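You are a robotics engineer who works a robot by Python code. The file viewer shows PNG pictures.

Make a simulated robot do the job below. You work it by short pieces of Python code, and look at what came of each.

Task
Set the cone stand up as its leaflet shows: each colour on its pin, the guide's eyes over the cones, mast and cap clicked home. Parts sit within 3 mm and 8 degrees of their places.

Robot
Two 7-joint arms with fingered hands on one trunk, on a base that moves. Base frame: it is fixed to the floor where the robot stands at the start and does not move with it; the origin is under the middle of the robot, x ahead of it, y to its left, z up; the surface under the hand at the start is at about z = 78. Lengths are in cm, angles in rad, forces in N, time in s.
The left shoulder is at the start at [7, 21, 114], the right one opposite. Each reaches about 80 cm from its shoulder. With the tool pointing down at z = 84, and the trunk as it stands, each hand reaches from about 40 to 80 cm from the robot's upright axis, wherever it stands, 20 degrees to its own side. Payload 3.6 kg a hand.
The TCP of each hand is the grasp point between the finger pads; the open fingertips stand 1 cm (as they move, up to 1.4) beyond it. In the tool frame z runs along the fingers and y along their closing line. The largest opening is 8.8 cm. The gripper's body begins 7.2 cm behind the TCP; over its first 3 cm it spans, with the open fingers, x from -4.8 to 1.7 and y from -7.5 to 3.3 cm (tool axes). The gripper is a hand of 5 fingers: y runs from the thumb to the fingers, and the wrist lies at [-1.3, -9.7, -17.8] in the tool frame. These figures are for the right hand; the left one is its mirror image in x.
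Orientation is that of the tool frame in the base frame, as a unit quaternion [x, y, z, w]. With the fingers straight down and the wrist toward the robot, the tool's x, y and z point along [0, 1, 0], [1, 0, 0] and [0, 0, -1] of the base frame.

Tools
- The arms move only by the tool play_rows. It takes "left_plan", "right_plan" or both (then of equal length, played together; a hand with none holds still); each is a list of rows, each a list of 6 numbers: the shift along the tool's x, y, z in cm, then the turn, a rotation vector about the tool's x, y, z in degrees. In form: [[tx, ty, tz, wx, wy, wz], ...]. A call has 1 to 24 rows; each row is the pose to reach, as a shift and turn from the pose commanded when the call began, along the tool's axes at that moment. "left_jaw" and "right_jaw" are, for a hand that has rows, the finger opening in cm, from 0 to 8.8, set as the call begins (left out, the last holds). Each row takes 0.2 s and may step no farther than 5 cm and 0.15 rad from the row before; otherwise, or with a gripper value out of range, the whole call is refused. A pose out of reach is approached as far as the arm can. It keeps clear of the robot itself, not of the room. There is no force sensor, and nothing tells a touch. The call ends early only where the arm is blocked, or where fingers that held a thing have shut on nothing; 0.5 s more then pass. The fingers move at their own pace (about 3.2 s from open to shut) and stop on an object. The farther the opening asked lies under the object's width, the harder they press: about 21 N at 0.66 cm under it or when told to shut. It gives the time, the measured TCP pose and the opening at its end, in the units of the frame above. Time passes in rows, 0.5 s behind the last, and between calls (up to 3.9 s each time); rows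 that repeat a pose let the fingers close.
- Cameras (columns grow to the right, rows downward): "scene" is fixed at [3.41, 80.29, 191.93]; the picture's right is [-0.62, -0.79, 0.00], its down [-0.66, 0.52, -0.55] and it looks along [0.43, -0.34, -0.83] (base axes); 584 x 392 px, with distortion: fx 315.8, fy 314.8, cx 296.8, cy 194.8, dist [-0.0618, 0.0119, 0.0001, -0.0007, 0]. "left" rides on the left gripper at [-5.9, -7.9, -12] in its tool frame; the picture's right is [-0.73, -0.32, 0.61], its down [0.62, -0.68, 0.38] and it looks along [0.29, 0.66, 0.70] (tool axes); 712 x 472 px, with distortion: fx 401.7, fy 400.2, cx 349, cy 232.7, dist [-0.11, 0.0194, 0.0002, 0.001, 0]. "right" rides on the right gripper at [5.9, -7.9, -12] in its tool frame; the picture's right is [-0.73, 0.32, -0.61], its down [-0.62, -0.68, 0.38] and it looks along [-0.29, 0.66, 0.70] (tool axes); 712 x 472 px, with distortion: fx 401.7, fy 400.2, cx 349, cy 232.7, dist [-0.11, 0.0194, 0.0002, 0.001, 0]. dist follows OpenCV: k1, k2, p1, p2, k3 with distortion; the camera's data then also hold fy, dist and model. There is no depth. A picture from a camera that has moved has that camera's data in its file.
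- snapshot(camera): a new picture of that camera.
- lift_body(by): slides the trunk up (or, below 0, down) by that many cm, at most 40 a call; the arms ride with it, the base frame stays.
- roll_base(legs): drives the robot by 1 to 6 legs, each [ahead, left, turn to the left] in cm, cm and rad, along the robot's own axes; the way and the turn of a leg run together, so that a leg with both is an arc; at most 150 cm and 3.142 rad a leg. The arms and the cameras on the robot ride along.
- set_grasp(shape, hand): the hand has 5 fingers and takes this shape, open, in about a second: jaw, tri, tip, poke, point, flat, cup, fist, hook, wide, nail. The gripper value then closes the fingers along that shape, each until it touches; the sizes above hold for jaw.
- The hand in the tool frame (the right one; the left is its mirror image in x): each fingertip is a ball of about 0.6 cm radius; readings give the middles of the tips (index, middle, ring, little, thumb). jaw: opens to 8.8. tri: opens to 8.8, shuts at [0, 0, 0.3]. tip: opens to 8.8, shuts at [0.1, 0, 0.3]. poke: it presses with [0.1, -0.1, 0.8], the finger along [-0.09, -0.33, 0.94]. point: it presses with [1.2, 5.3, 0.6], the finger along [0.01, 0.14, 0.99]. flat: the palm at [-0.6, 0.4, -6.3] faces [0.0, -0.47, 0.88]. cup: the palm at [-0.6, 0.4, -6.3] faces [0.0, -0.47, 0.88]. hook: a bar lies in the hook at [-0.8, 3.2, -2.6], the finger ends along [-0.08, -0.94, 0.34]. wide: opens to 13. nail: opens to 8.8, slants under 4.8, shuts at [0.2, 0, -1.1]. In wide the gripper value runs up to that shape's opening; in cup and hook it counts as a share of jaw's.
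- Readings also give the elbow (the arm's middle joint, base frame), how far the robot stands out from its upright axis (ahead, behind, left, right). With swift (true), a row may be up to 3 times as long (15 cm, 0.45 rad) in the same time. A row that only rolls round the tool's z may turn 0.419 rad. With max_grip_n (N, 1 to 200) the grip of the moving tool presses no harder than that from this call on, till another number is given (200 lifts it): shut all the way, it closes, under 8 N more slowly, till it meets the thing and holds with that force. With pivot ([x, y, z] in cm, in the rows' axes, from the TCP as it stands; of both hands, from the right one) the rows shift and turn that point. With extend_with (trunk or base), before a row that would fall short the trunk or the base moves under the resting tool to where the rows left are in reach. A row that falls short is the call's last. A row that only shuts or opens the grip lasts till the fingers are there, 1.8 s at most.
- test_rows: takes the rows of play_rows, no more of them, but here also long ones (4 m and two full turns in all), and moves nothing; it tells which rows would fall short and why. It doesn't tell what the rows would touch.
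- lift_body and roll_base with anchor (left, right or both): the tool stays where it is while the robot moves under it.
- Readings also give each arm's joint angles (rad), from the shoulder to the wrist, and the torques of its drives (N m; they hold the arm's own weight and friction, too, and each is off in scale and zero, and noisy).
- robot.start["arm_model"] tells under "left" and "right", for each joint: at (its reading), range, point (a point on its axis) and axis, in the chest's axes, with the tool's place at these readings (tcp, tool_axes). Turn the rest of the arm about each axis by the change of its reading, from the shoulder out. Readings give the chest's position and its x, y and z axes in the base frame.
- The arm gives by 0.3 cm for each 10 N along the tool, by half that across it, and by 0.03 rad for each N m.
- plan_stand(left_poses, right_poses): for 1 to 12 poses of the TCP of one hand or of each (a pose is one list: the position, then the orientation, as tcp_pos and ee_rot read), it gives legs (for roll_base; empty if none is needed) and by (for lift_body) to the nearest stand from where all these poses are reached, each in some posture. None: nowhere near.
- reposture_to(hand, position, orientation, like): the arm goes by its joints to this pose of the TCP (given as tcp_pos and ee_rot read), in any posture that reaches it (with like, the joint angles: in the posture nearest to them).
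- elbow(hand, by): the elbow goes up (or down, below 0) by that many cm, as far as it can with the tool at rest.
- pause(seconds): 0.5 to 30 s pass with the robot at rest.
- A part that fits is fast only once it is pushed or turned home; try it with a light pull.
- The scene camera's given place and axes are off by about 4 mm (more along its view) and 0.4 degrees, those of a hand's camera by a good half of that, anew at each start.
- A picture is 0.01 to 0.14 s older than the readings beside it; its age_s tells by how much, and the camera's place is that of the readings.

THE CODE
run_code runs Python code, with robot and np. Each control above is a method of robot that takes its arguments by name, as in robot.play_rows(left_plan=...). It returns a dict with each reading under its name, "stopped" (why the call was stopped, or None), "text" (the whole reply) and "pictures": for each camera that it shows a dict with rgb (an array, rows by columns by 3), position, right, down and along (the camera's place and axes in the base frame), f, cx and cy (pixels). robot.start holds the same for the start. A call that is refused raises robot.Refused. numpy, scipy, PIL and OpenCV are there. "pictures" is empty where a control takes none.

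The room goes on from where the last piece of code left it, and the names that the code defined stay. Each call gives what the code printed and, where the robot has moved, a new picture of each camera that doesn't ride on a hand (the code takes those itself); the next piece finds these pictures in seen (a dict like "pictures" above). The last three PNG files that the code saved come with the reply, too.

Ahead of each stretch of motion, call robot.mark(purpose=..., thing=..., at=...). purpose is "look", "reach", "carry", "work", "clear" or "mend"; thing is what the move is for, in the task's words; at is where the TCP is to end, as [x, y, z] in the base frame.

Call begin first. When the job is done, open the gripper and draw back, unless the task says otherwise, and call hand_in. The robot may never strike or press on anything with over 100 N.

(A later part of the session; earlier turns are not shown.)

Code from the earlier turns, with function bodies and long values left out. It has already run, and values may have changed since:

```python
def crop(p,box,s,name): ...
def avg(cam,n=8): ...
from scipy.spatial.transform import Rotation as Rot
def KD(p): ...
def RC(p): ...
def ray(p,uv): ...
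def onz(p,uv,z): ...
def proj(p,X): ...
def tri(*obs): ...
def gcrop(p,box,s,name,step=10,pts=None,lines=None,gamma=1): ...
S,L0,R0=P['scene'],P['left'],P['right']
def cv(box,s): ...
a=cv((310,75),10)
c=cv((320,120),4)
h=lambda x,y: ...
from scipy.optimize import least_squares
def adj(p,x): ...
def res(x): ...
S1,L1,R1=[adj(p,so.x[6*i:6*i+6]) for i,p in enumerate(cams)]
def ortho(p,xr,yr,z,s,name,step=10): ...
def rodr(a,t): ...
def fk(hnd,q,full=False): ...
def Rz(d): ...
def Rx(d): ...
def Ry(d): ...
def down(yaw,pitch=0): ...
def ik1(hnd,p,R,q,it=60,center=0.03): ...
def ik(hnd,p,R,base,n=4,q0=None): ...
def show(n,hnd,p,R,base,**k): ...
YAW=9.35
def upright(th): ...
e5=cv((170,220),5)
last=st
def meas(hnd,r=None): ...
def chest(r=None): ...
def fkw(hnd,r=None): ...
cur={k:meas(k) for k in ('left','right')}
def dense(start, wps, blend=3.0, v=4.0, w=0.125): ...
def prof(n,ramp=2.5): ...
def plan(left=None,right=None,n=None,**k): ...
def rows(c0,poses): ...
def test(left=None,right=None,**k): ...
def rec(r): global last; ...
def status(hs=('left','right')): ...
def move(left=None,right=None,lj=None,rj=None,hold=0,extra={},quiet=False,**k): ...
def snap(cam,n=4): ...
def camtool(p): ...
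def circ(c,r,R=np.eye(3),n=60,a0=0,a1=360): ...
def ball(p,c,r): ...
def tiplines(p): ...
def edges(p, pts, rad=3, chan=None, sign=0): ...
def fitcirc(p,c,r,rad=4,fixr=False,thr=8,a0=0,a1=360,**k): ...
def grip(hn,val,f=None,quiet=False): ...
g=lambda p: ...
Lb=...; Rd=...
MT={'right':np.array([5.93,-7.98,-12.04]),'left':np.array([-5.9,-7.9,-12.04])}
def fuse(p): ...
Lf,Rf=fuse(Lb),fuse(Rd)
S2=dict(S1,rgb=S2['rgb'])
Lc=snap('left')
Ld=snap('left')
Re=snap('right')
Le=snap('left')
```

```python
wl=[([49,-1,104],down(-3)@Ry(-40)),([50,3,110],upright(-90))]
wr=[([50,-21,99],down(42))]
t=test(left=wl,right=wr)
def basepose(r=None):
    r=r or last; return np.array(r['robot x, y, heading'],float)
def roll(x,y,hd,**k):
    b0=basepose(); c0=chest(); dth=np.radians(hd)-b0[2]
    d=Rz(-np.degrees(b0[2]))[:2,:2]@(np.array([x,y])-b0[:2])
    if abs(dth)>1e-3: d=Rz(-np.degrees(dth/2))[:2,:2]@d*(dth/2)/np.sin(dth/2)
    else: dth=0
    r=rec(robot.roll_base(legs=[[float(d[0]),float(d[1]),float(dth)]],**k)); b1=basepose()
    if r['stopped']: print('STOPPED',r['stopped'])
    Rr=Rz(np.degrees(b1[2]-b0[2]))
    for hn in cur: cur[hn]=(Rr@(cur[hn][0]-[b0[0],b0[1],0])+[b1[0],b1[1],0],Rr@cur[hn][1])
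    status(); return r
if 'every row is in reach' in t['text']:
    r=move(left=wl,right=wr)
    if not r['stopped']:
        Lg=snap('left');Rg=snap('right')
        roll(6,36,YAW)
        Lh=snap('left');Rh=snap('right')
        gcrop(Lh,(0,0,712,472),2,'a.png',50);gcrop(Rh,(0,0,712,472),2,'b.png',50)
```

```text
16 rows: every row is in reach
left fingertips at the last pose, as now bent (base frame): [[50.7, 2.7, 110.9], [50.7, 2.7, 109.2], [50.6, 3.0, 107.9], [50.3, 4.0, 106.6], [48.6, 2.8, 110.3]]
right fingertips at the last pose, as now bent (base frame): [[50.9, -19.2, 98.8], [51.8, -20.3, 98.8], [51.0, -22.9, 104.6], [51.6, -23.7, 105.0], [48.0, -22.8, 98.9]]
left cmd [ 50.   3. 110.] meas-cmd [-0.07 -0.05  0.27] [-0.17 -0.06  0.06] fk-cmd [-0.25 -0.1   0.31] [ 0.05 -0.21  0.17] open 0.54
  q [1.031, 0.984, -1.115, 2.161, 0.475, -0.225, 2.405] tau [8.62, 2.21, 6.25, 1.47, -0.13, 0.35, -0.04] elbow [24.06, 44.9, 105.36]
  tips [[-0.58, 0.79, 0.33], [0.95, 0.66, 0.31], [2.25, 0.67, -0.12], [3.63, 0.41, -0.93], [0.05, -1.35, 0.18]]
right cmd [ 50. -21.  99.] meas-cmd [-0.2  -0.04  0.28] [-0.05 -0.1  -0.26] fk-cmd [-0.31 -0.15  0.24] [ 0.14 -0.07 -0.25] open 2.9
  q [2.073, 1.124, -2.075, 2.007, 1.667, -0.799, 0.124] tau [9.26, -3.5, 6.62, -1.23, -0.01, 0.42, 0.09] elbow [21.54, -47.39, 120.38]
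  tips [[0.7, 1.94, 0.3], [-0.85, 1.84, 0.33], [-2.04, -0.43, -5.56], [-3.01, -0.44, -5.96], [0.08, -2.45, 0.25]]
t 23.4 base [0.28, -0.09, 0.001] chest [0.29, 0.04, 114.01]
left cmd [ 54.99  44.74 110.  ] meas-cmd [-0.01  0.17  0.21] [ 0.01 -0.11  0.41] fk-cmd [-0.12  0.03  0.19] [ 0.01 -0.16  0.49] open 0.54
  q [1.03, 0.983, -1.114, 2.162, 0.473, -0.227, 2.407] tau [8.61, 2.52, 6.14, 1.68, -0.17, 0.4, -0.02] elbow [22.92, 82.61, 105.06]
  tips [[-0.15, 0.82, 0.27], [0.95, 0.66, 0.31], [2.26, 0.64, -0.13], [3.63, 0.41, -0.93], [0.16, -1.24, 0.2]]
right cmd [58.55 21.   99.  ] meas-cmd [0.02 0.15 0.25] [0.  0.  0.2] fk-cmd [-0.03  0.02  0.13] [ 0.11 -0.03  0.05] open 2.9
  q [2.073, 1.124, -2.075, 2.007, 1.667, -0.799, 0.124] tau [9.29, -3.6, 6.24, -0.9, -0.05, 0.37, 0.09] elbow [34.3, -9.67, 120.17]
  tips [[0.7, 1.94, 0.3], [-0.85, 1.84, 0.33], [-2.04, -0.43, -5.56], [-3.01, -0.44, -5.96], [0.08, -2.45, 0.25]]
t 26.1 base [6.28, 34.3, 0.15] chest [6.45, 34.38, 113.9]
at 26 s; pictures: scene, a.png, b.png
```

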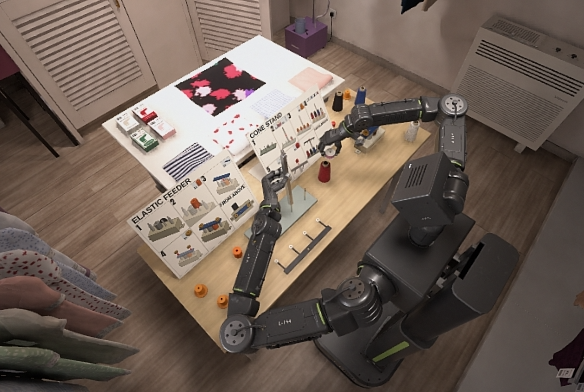

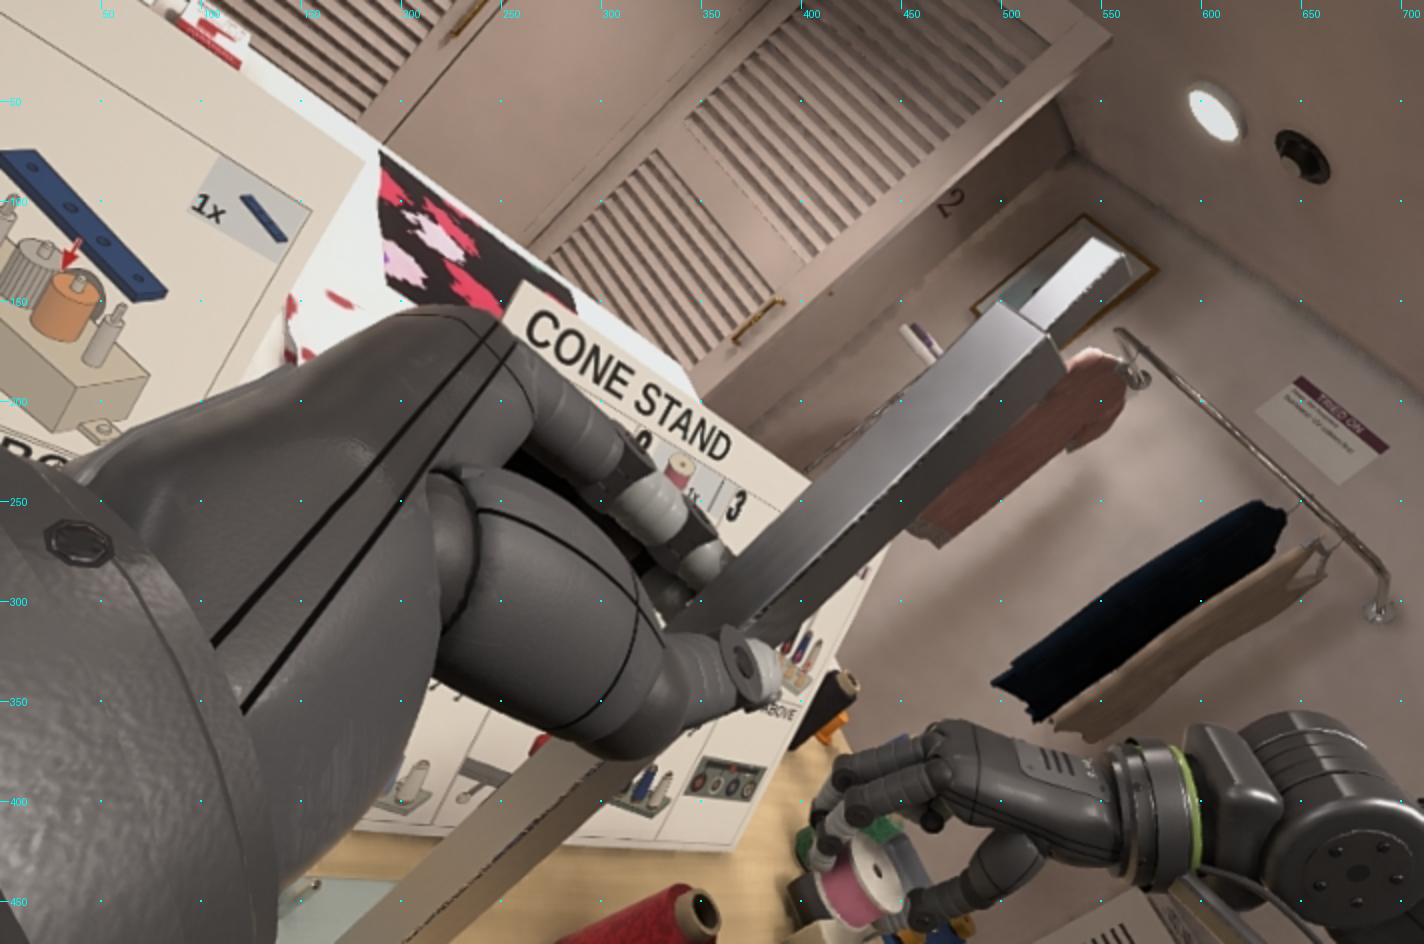

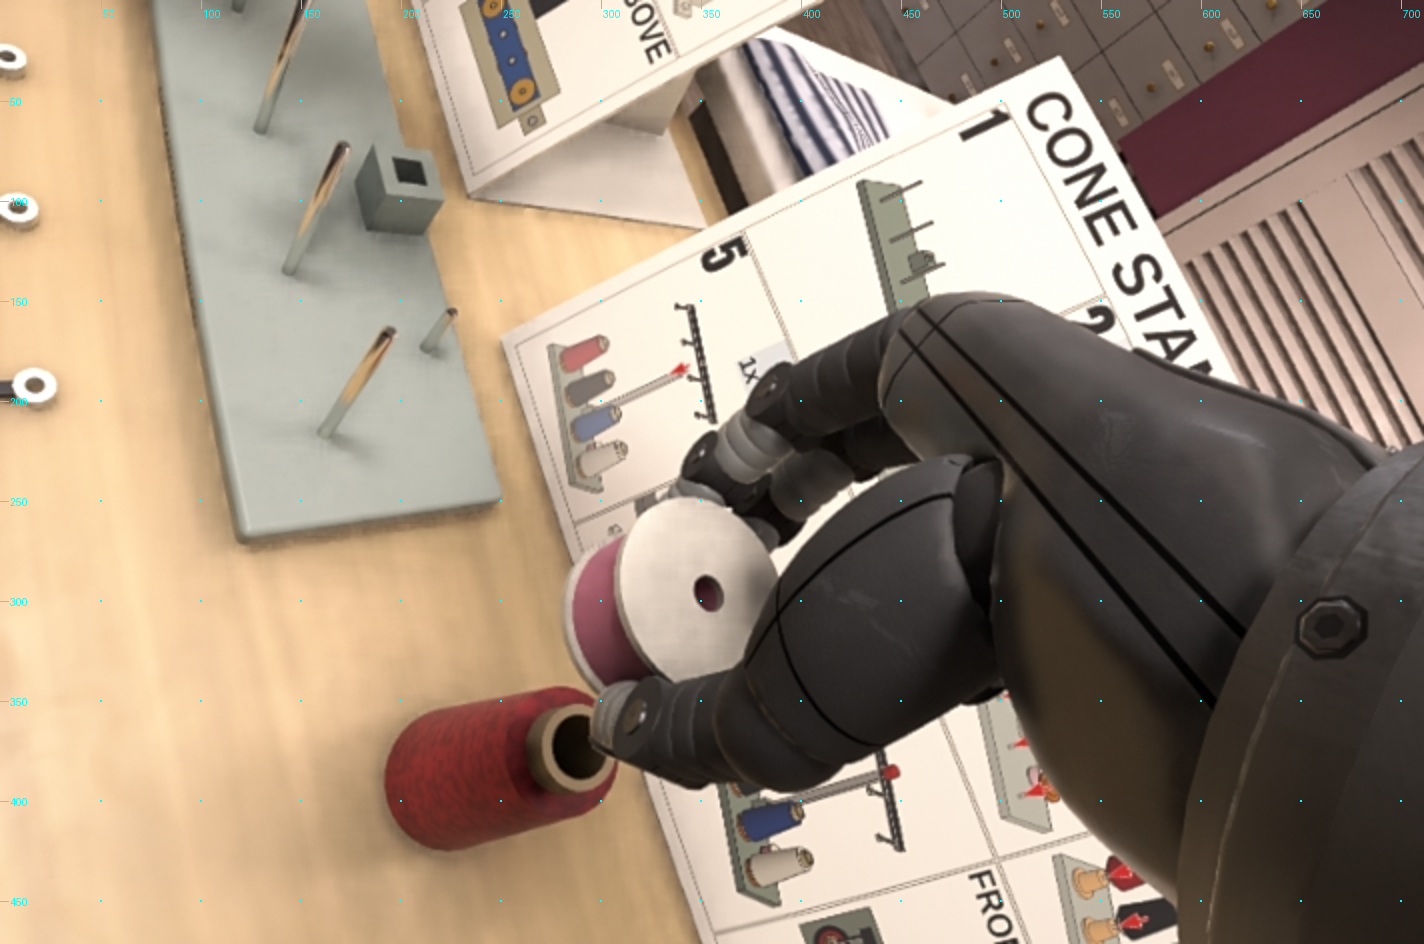

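```python
MR={'left':np.array([[-0.7262,-0.3235,0.6065],[0.6238,-0.6811,0.3833],[0.2892,0.6568,0.6963]]).T,'right':np.array([[-0.7262,0.3235,-0.6065],[-0.6238,-0.6811,0.3833],[-0.2892,0.6568,0.6963]]).T}
def intool(p):
    q=dict(p); q['position']=MT[p['cam']].copy(); q['right'],q['down'],q['along']=MR[p['cam']].T; return q
ML=24.8
# mast frame: x toward the foot, origin at the shoulder
def mast_pose(x): return x[:3],Rot.from_rotvec(x[3:6]).as_matrix()
def mastpts(x,Pm): t,R=mast_pose(x); return t+np.array(Pm,float)@R.T
def seg(a_,b_,n=20): return np.linspace(a_,b_,n)
def mastlines(p,x,w=.6,s=.4,sl=2.0):
    Ls=[]
    for sy,sz in ((1,1),(1,-1),(-1,1),(-1,-1)):
        Ls+=[seg([0,sy*w,sz*w],[ML,sy*w,sz*w]),seg([0,sy*s,sz*s],[-sl,sy*s,sz*s])]
    for xx,ww in ((0,w),(ML,w),(-sl,s)): Ls.append(np.array([[xx,ww,ww],[xx,ww,-ww],[xx,-ww,-ww],[xx,-ww,ww],[xx,ww,ww]]))
    return [proj(p,mastpts(x,L)) for L in Ls]
def linedist(p,uv,A,B):
    o,d=ray(p,uv); n=np.cross(A-o,B-o); return p['f']*d@n/np.linalg.norm(n)
def fitmast(p,pts,eds,x0=None):
    def f(x):
        r=[]
        for Pm,uv in pts: r+=list(proj(p,mastpts(x,[Pm]))-uv)
        for (sy,sz),uv in eds: A,B=mastpts(x,[[0,.6*sy,.6*sz],[ML,.6*sy,.6*sz]]); r.append(linedist(p,uv,A,B))
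        c=mastpts(x,[[8.2,0,0]])[0]; r+=[(c[1]+.2)/.1,(c[2]-.55)/.2,c[0]/.5]
        return np.array(r)
    s=least_squares(f,x0 if x0 is not None else np.array([-8.2,0,.5,0,0,0.]),loss='soft_l1'); return s.x,s.fun
def mfit(p,sf,sn,sb,tf,tn,ef,en,eb):
    pts=[([0,.6,-.6],h(*sf)),([0,-.6,-.6],h(*sn)),([0,-.6,.6],h(*sb)),([-2,.4,-.4],h(*tf)),([-2,-.4,-.4],h(*tn))]
    eds=[((1,-1),h(*u)) for u in ef]+[((-1,-1),h(*u)) for u in en]+[((-1,1),h(*u)) for u in eb]
    x,f=fitmast(intool(p),pts,eds); print(x[:3],np.degrees(x[3:]),'foot',mastpts(x,[[ML,0,0]]),f.round(1)); return x
xd=mfit(Ld,(1042,302),(1090,341),(1108,371),(1148,240),(1179,262),[(530,735),(285,935)],[(590,752),(355,938)],[])
xe=mfit(Le,(1041,292),(1089,333),(1109,369),(1147,228),(1177,250),[(543,732),(303,940)],[(598,755),(368,938)],[(790,640)])
xh=mfit(Lh,(1001,300),(1048,335),(1068,369),(1094,236),(1123,256),[(565,740),(338,940)],[(603,762),(406,940)],[(773,642),(637,762),(447,940)])
gcrop(Lh,(130,100,600,472),3,'a.png',50,lines=mastlines(intool(Lh),xh))
gcrop(Lg,(130,100,600,472),3,'b.png',50,lines=mastlines(intool(Lh),xh))
gcrop(Rh,(110,0,260,240),6,'c.png',20)
```

```text
[-8.11  0.48  0.64] [-0.57  2.74 -3.92] foot [[16.61 -1.22 -0.53]] [ 1.1  0.7  0.9 -0.2 -1.1  2.6 -1.8 -0.8  0.3 -0.7  0.5  0.3  0.  -0.9
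  1.2 -1.5  0.1]
[-8.14  0.4   0.35] [ 1.64  0.47 -3.8 ] foot [[16.61 -1.24  0.13]] [ 0.6  2.4  0.3 -0.1 -0.5  0.2 -1.6 -0.2  1.2 -0.6  1.3 -0.1 -1.   0.3
 -0.5  0.6 -1.4  0.1]
[-7.68  1.23  0.8 ] [-2.85  2.51 -8.46] foot [[16.83 -2.44 -0.19]] [ 0.3  1.4  0.8  0.3 -1.9 -0.4 -1.5 -0.2  1.4 -0.6 -4.5  0.3 -0.5 -0.
  1.1  2.7 -0.1  2.2 -0.4  0.8]
at 26 s; pictures: a.png, b.png, c.png
```

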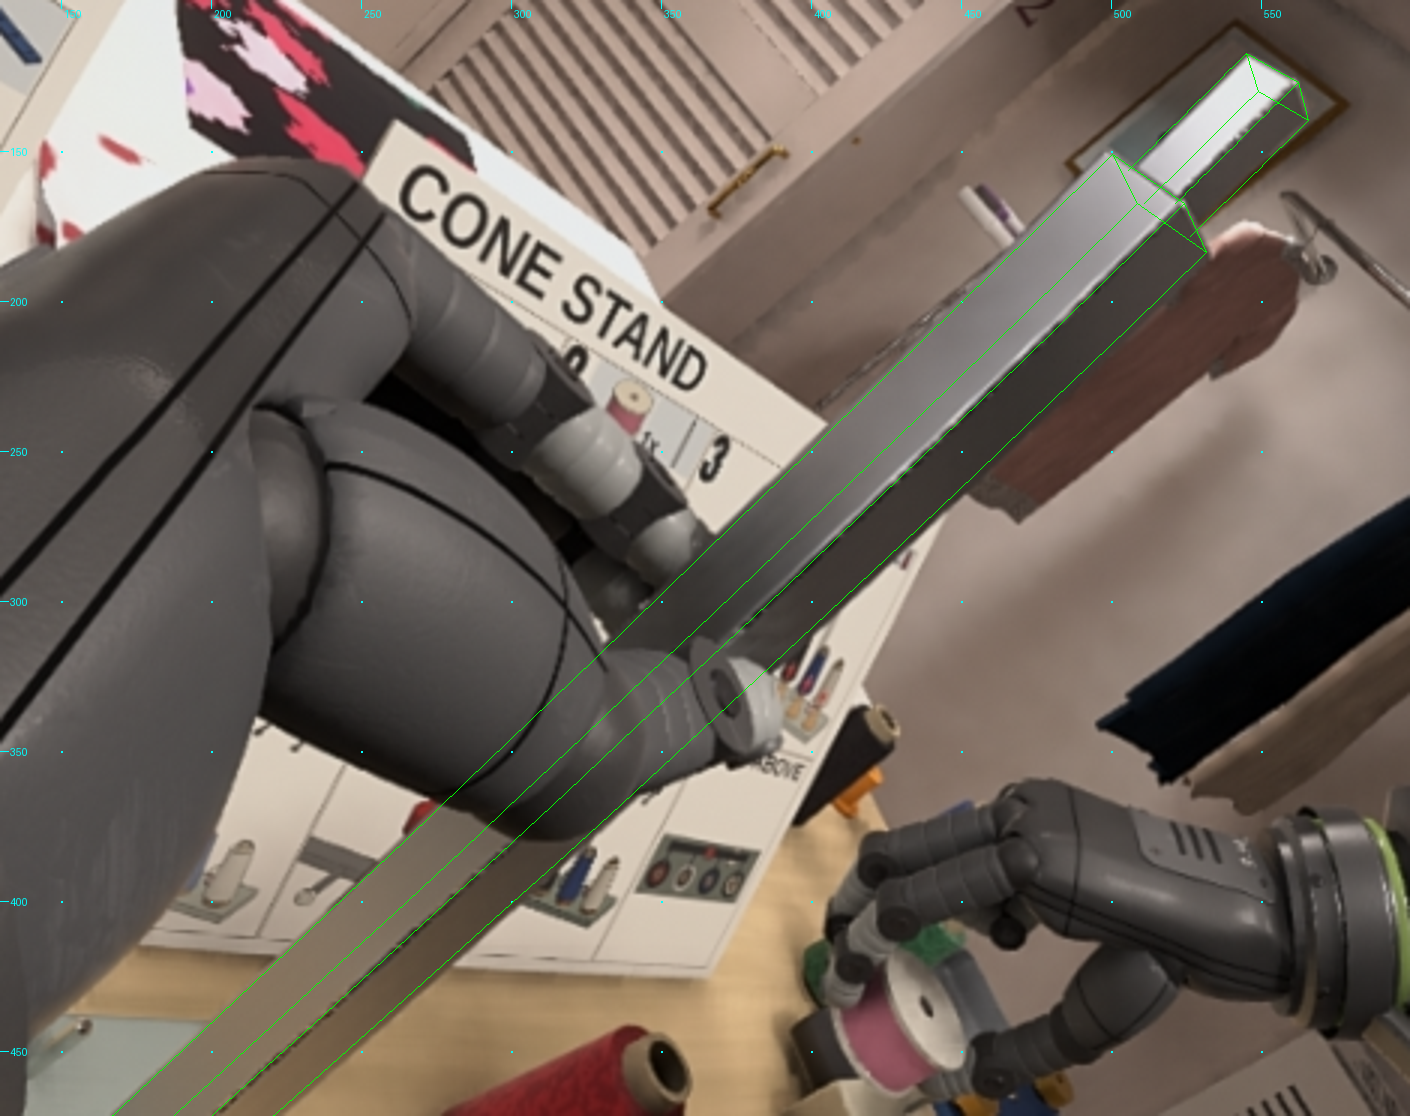

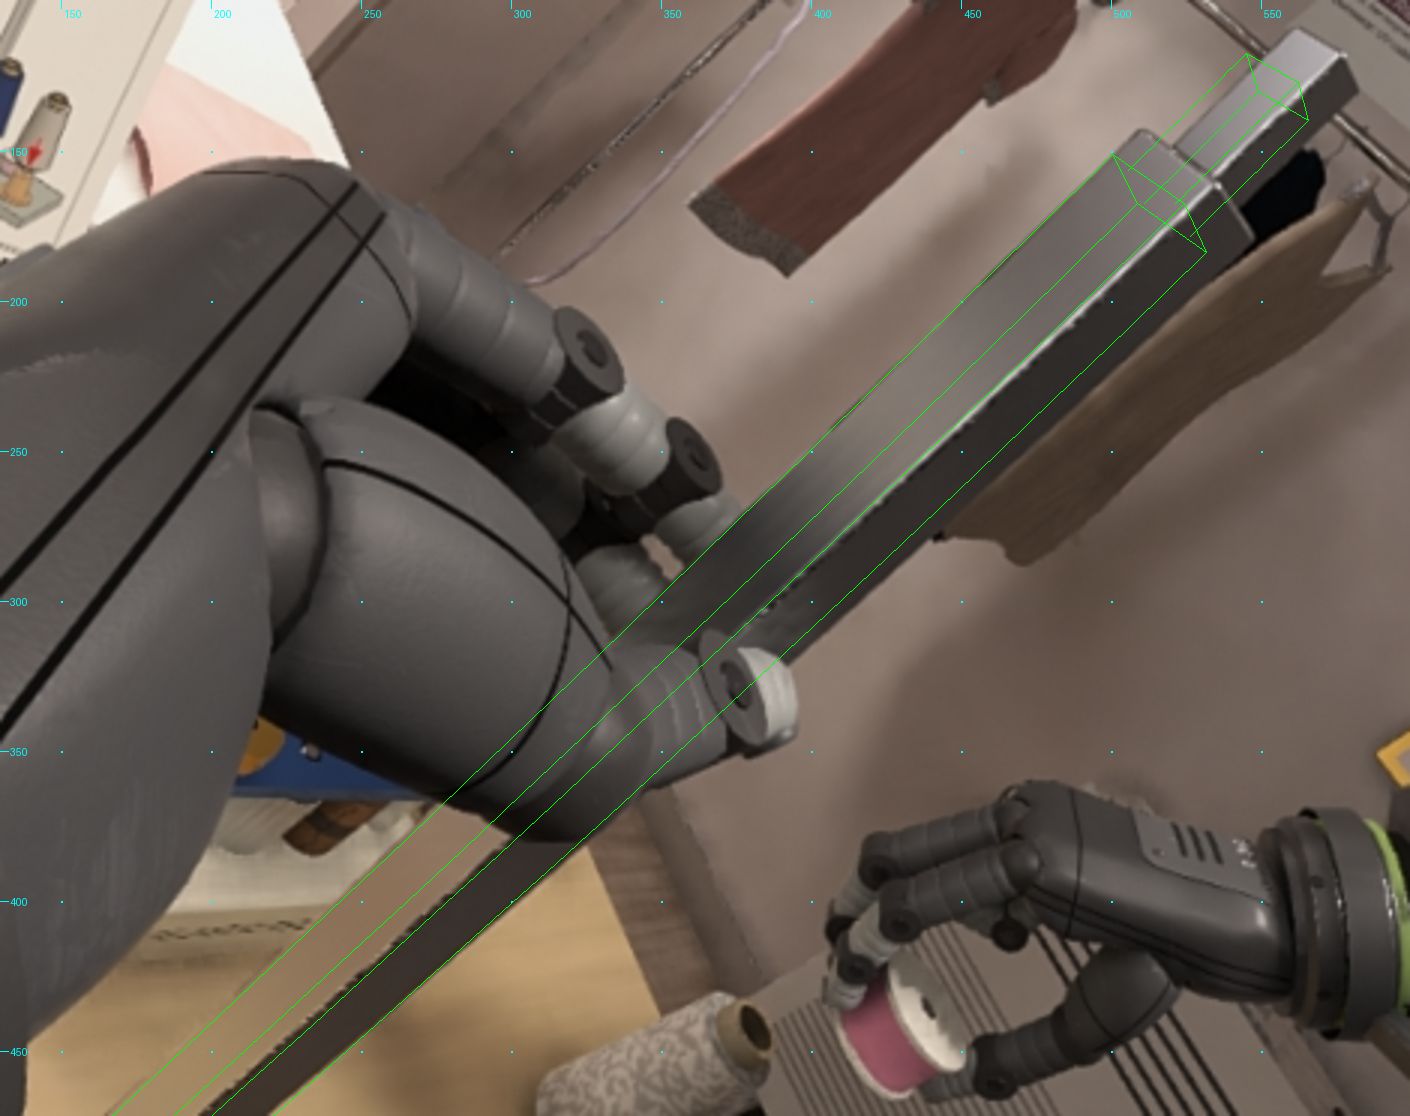

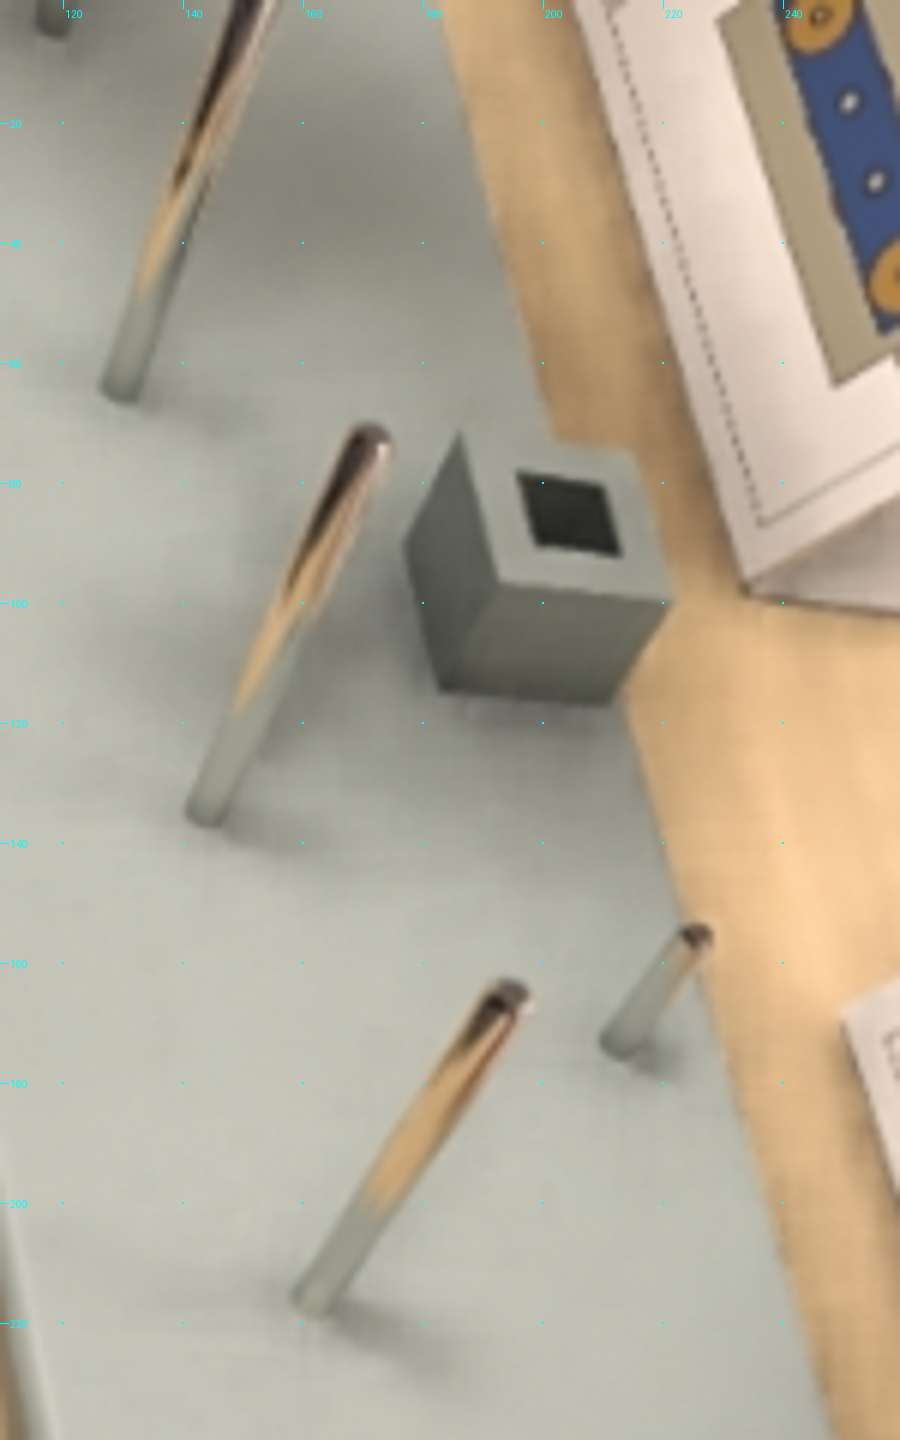

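```python
e6=cv((110,0),6)
obsRh={'h++':e6(603,483),'h-+':e6(516,471),'h--':e6(538,548),'h+-':e6(624,558),
 'o-+':e6(461,430),'o--':e6(501,582),'o+-':e6(673,600),'b-+':e6(403,540),'b--':e6(439,691),'b+-':e6(610,706),
 'p1b':e6(54,25),'p2b':e6(121,388),'p3b':e6(205,811),'p4b':e6(313,1298),'p3t':e6(372,438),'p4t':e6(510,996),'bb':e6(618,1044),'bt':e6(697,936)}
obsL0={'h++':c(321,407),'h+-':c(353,377),'h--':c(376,404),'h-+':c(346,436),'o++':c(295,412),'o+-':c(355,350),'o--':c(408,398),'o-+':c(342,464),'b--':c(449,435),'b-+':c(385,501),
 'p1t':c(64,745),'p1b':c(228,812),'p2t':c(253,546),'p2b':c(403,637),'p3t':c(459,332),'p3b':c(586,451),'p4t':c(672,104),'p4b':c(773,257),'bt':c(519,213),'bb':c(564,263)}
def standpts(m):
    hw,ow,sh,pu,ph,bu,bv,bh=m; D={}
    for s1 in '+-':
        for s2 in '+-':
            u,v=(1 if s1=='+' else -1),(1 if s2=='+' else -1)
            D['h'+s1+s2]=[u*hw,v*hw,sh];D['o'+s1+s2]=[u*ow,v*ow,sh];D['b'+s1+s2]=[u*ow,v*ow,0]
    for i in range(4): D['p%db'%(i+1)]=[pu,12-8*i,0];D['p%dt'%(i+1)]=[pu,12-8*i,ph]
    D['bb']=[bu,bv,0];D['bt']=[bu,bv,bh]; return {k:np.array(v,float) for k,v in D.items()}
def SW(s,Pm): return s[:3]+np.array(Pm,float)@Rz(s[3]).T
def f(x):
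    D=standpts(x[:8]); r=[]
    for p,o,s in ((fuse(Rh),obsRh,x[8:12]),(fuse(L0),obsL0,x[12:16])):
        for k,uv in o.items(): r+=list(proj(p,SW(s,D[k]))-uv)
    return np.array(r)
s=least_squares(f,[.7,1.4,3,-6,8.5,0,-8,3.5]+[61.7,46.5,79.2,9.3]*2,loss='soft_l1'); print(s.x[:8],s.x[8:12],s.x[12:],s.fun.round(1))
SM=s.x[:8];SR=s.x[8:12];SL=s.x[12:]
```

```text
[ 0.73  1.47  2.89 -5.59  8.36 -0.02 -8.    3.28] [61.35 46.66 79.65  9.09] [61.74 46.5  79.17  9.19] [-0.1  0.3 -0.1  0.2 -0.5 -0.2 -0.2  0.   0.1 -0.2 -0.2 -0.3  0.4  0.1
  0.2  0.8  0.2  0.  -0.1 -0.1 -0.  -0.1 -0.   0.   0.2  0.   0.1  0.1
 -0.  -0.4 -0.  -0.2 -0.1 -0.   0.2 -0.1 -0.1  0.8 -0.3  0.   0.2 -0.4
 -0.3  0.  -0.4  0.6  0.1 -0.4 -0.4  0.  -0.2  0.6  0.  -0.1  0.3 -0.3
 -0.2  0.2 -0.  -0.2  0.7 -0.2 -0.2 -0.2  0.3 -0.4 -0.2 -0.1  0.2  0.4
  0.2 -0.1  0.3  0.1 -0.1 -0. ]
at 26 s; pictures: none, as the robot has not moved
```

```python
def hand_for_mast(x,foot,yaw):
    t,R=mast_pose(x); Rh_=upright(yaw-90)@R.T; return np.array(foot)-Rh_@(t+R@[ML,0,0]),Rh_
p1=hand_for_mast(xh,[61.6,46.5,91],9.15); p2=hand_for_mast(xh,[61.6,46.5,83.8],9.15); print(p2[0])
wl=[p1,p2]; wr=[([60.5,29.5,92.5],down(48))]
t=test(left=wl,right=wr)
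if 'every row is in reach' in t['text']:
    r=move(left=wl,right=wr,v=3,blend=2)
    Li=snap('left');Ri=snap('right')
    gcrop(Li,(0,0,712,472),2,'a.png',50,lines=mastlines(intool(Li),xh));gcrop(Ri,(0,0,712,472),2,'b.png',50)
    gcrop(Ri,(100,0,340,240),5,'c.png',20)
```

```text
[ 61.47  46.98 100.8 ]
6 rows: every row is in reach
left fingertips at the last pose, as now bent (base frame): [[62.2, 46.9, 101.2], [62.3, 46.9, 100.2], [62.3, 47.2, 98.8], [62.2, 48.1, 97.5], [60.2, 46.8, 100.6]]
right fingertips at the last pose, as now bent (base frame): [[61.2, 31.4, 92.4], [62.3, 30.3, 92.4], [61.8, 27.8, 98.2], [62.5, 27.1, 98.6], [58.8, 27.6, 92.4]]
left cmd [ 61.47  46.98 100.8 ] meas-cmd [0.03 0.17 0.38] [-0.06  0.15  0.49] fk-cmd [-0.09 -0.02  0.36] [-0.11  0.02  0.32] open 0.59
  q [0.913, 0.813, -1.187, 1.695, 0.417, 0.246, 2.189] tau [10.24, 3.49, 6.36, 2.29, 0.17, 0.51, -0.02] elbow [25.32, 79.19, 100.99]
  tips [[-0.15, 0.82, 0.27], [0.95, 0.66, 0.31], [2.26, 0.64, -0.13], [3.63, 0.41, -0.93], [0.09, -1.24, 0.11]]
right cmd [60.5 29.5 92.5] meas-cmd [-0.06  0.01  0.2 ] [ 0.13 -0.3   0.16] fk-cmd [-0.08 -0.14  0.12] [ 0.18 -0.17  0.17] open 2.9
  q [1.904, 0.824, -2.114, 1.915, 1.356, -0.625, 0.534] tau [11.57, -1.32, 6.03, -1.13, -0.1, 0.37, 0.03] elbow [41.09, -2.86, 120.3]
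  tips [[0.7, 1.94, 0.3], [-0.85, 1.84, 0.33], [-2.04, -0.43, -5.56], [-3.01, -0.44, -5.96], [0.08, -2.45, 0.25]]
t 28.6 base [6.28, 34.3, 0.15] chest [6.45, 34.29, 114.05]
at 29 s; pictures: scene, a.png, b.png, c.png
```

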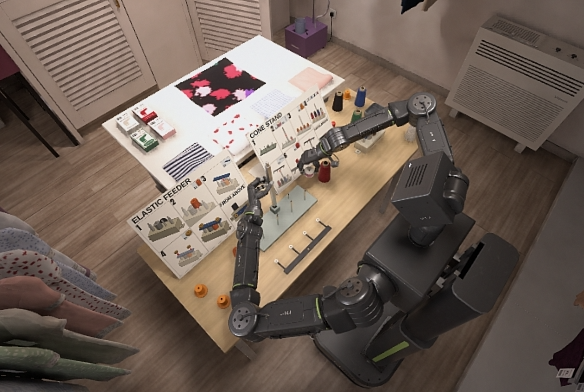

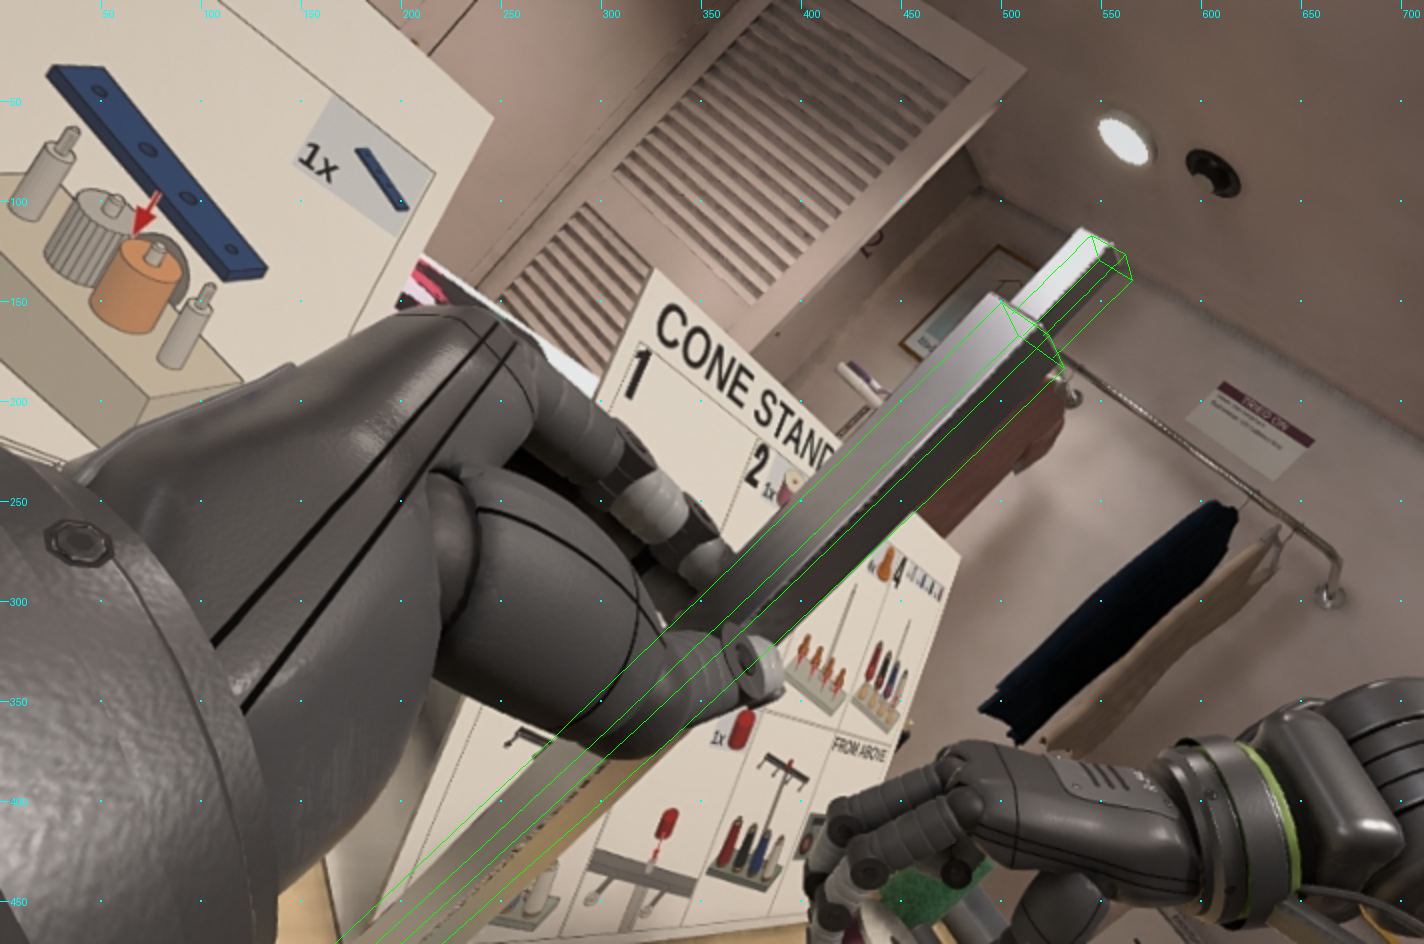

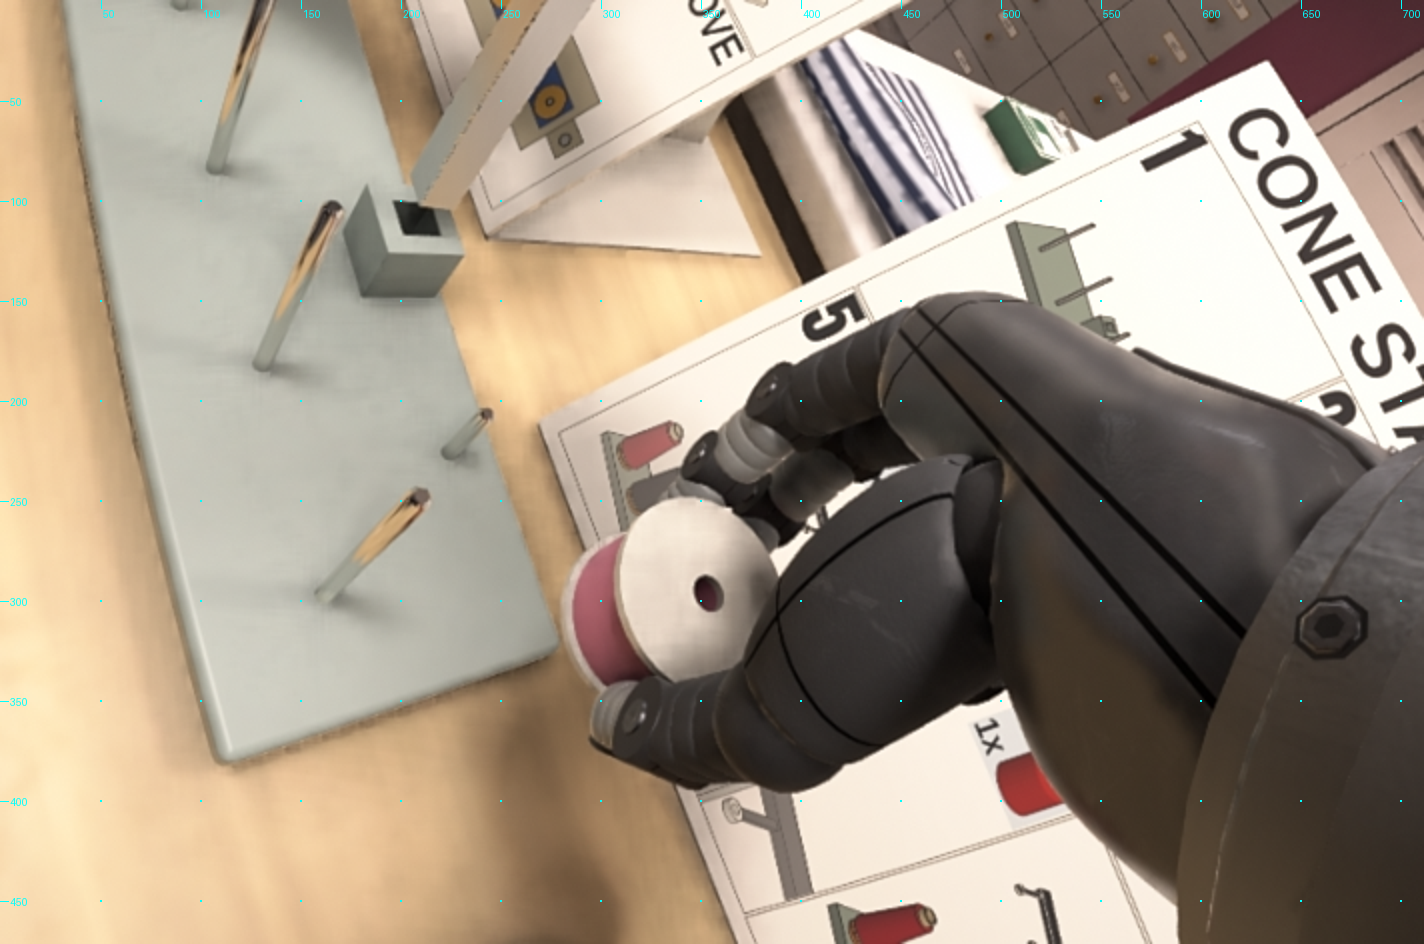

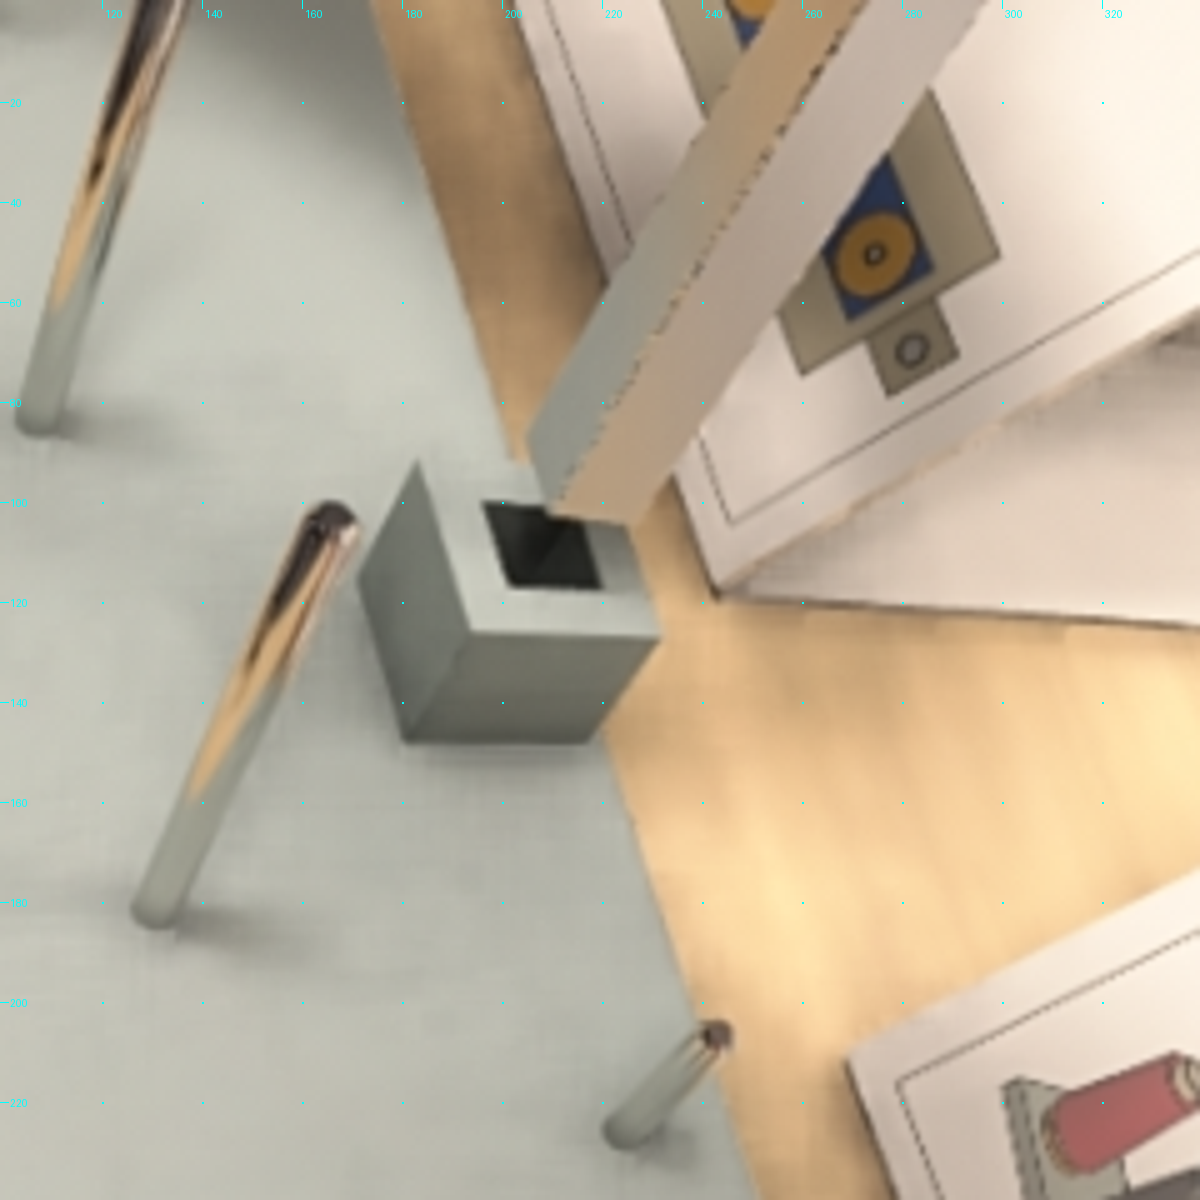

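```python
g5=cv((100,0),5)
obsRi={'h-+':g5(482,500),'h--':g5(508,588),'h+-':g5(603,590),'o-+':g5(418,459),'o--':g5(471,631),'o+-':g5(662,636),'b-+':g5(357,580),'b--':g5(404,743),'b+-':g5(587,744),
 'p2b':g5(41,419),'p3b':g5(156,910),'p3t':g5(333,518),'bb':g5(625,1131),'bt':g5(717,1034),'p4t':h(421,495),'p4b':h(324,594)}
def fitstand(p,o,s0=None,z=None):
    D=standpts(SM)
    def f(x):
        r=np.concatenate([proj(p,SW(x,D[k]))-uv for k,uv in o.items()])
        return r if z is None else np.r_[r,(x[2]-z)/.02]
    s=least_squares(f,SL if s0 is None else s0,loss='soft_l1'); return s.x,s.fun
SRi,f_=fitstand(fuse(Ri),obsRi); print(SRi,np.abs(f_).mean())
def jointmast(pl,ptsl,edl,pr,ptsr,edr,xin,sig=.25):
    tl,Rl=meas('left',pl['r']); t,R=mast_pose(xin); x0=np.r_[tl+Rl@t,Rot.from_matrix(Rl@R).as_rotvec(),np.zeros(6)]
    def f(x):
        r=[]
        for p,pts,eds in ((adj(fuse(pl),x[6:12]),ptsl,edl),(fuse(pr),ptsr,edr)):
            for Pm,uv in pts: r+=list((proj(p,mastpts(x,[Pm]))-uv)/(1.5 if pts is ptsl else .5))
            for (sy,sz),uv in eds: A,B=mastpts(x,[[0,.6*sy,.6*sz],[ML,.6*sy,.6*sz]]); r.append(linedist(p,uv,A,B)/.6)
        r+=list(x[6:9]/sig)+list(x[9:12]/.005)
        c=Rl.T@(mastpts(x,[[7.8,0,0]])[0]-tl-x[6:9]); r+=[(c[1]+.15)/.15,(c[2]-.5)/.25]
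        return np.array(r)
    s=least_squares(f,x0,loss='soft_l1',x_scale='jac'); return s.x,s.fun
ptsl=[([0,.6,-.6],h(993,292)),([0,-.6,-.6],h(1040,326)),([-2,.4,-.4],h(1083,227)),([-2,-.4,-.4],h(1113,245))]
edl=[((1,-1),h(738,553)),((1,-1),h(560,746)),((1,-1),h(383,912)),((-1,-1),h(752,618)),((-1,-1),h(603,765)),((-1,-1),h(415,940)),((-1,1),h(776,643)),((-1,1),h(910,514))]
ptsr=[([ML,-.6,-.6],g5(527,441)),([ML,-.6,.6],g5(551,515)),([ML,.6,.6],g5(636,526))]
edr=[((-1,-1),g5(770,3)),((-1,-1),g5(625,265)),((-1,1),g5(862,3)),((-1,1),g5(700,265)),((1,1),g5(929,87)),((1,1),g5(777,311))]
xw,f_=jointmast(Li,ptsl,edl,Ri,ptsr,edr,xh); print(f_.round(1),xw[6:9])
def mrep(xw,s):
    t,R=mast_pose(xw); foot=t+R@[ML,0,0]
    print('foot',foot,'rel mouth',Rz(s[3]).T@(foot-SW(s,[0,0,SM[2]])),'turn needed',Rot.from_matrix(upright(s[3]-90)@R.T).as_rotvec(degrees=True)); return foot,R
mrep(xw,SRi)
Si=dict(S1,rgb=snap('scene',10)['rgb'])
def standlines(p,s):
    D=standpts(SM); Ls=[[D[a_+k] for k in ('++','+-','--','-+','++')] for a_ in 'ho']+[[D['p%db'%i],D['p%dt'%i]] for i in (1,2,3,4)]+[[D['bb'],D['bt']]]
    return [proj(p,SW(s,L)) for L in Ls]
gcrop(Si,(245,155,320,245),12,'a.png',10)
gcrop(Si,(245,155,320,245),12,'b.png',10,lines=mastlines(Si,xw)+standlines(Si,SRi))
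gcrop(Ri,(150,40,280,160),9,'c.png',20,lines=mastlines(fuse(Ri),xw)+standlines(fuse(Ri),SRi))
```

```text
[61.39 46.64 79.58  9.16] 0.25766328724178855
[-0.   1.6  0.3  0.5 -0.1 -0.2  1.5 -0.4  2.9 -4.9  0.3 -0.  -0.9  1.5
  0.1 -1.2  1.   0.9 -0.2 -0.2 -1.3 -0.6  3.4  1.4  0.2  0.1 -2.1 -1.5
 -0.8 -0.5  1.5 -0.4  0.  -0.5  0.5 -0.5] [-0.2  -0.13  0.38]
foot [61.13 46.17 84.46] rel mouth [-0.33 -0.42  1.99] turn needed [ 1.58 -0.5   2.38]
at 29 s; pictures: a.png, b.png, c.png
```

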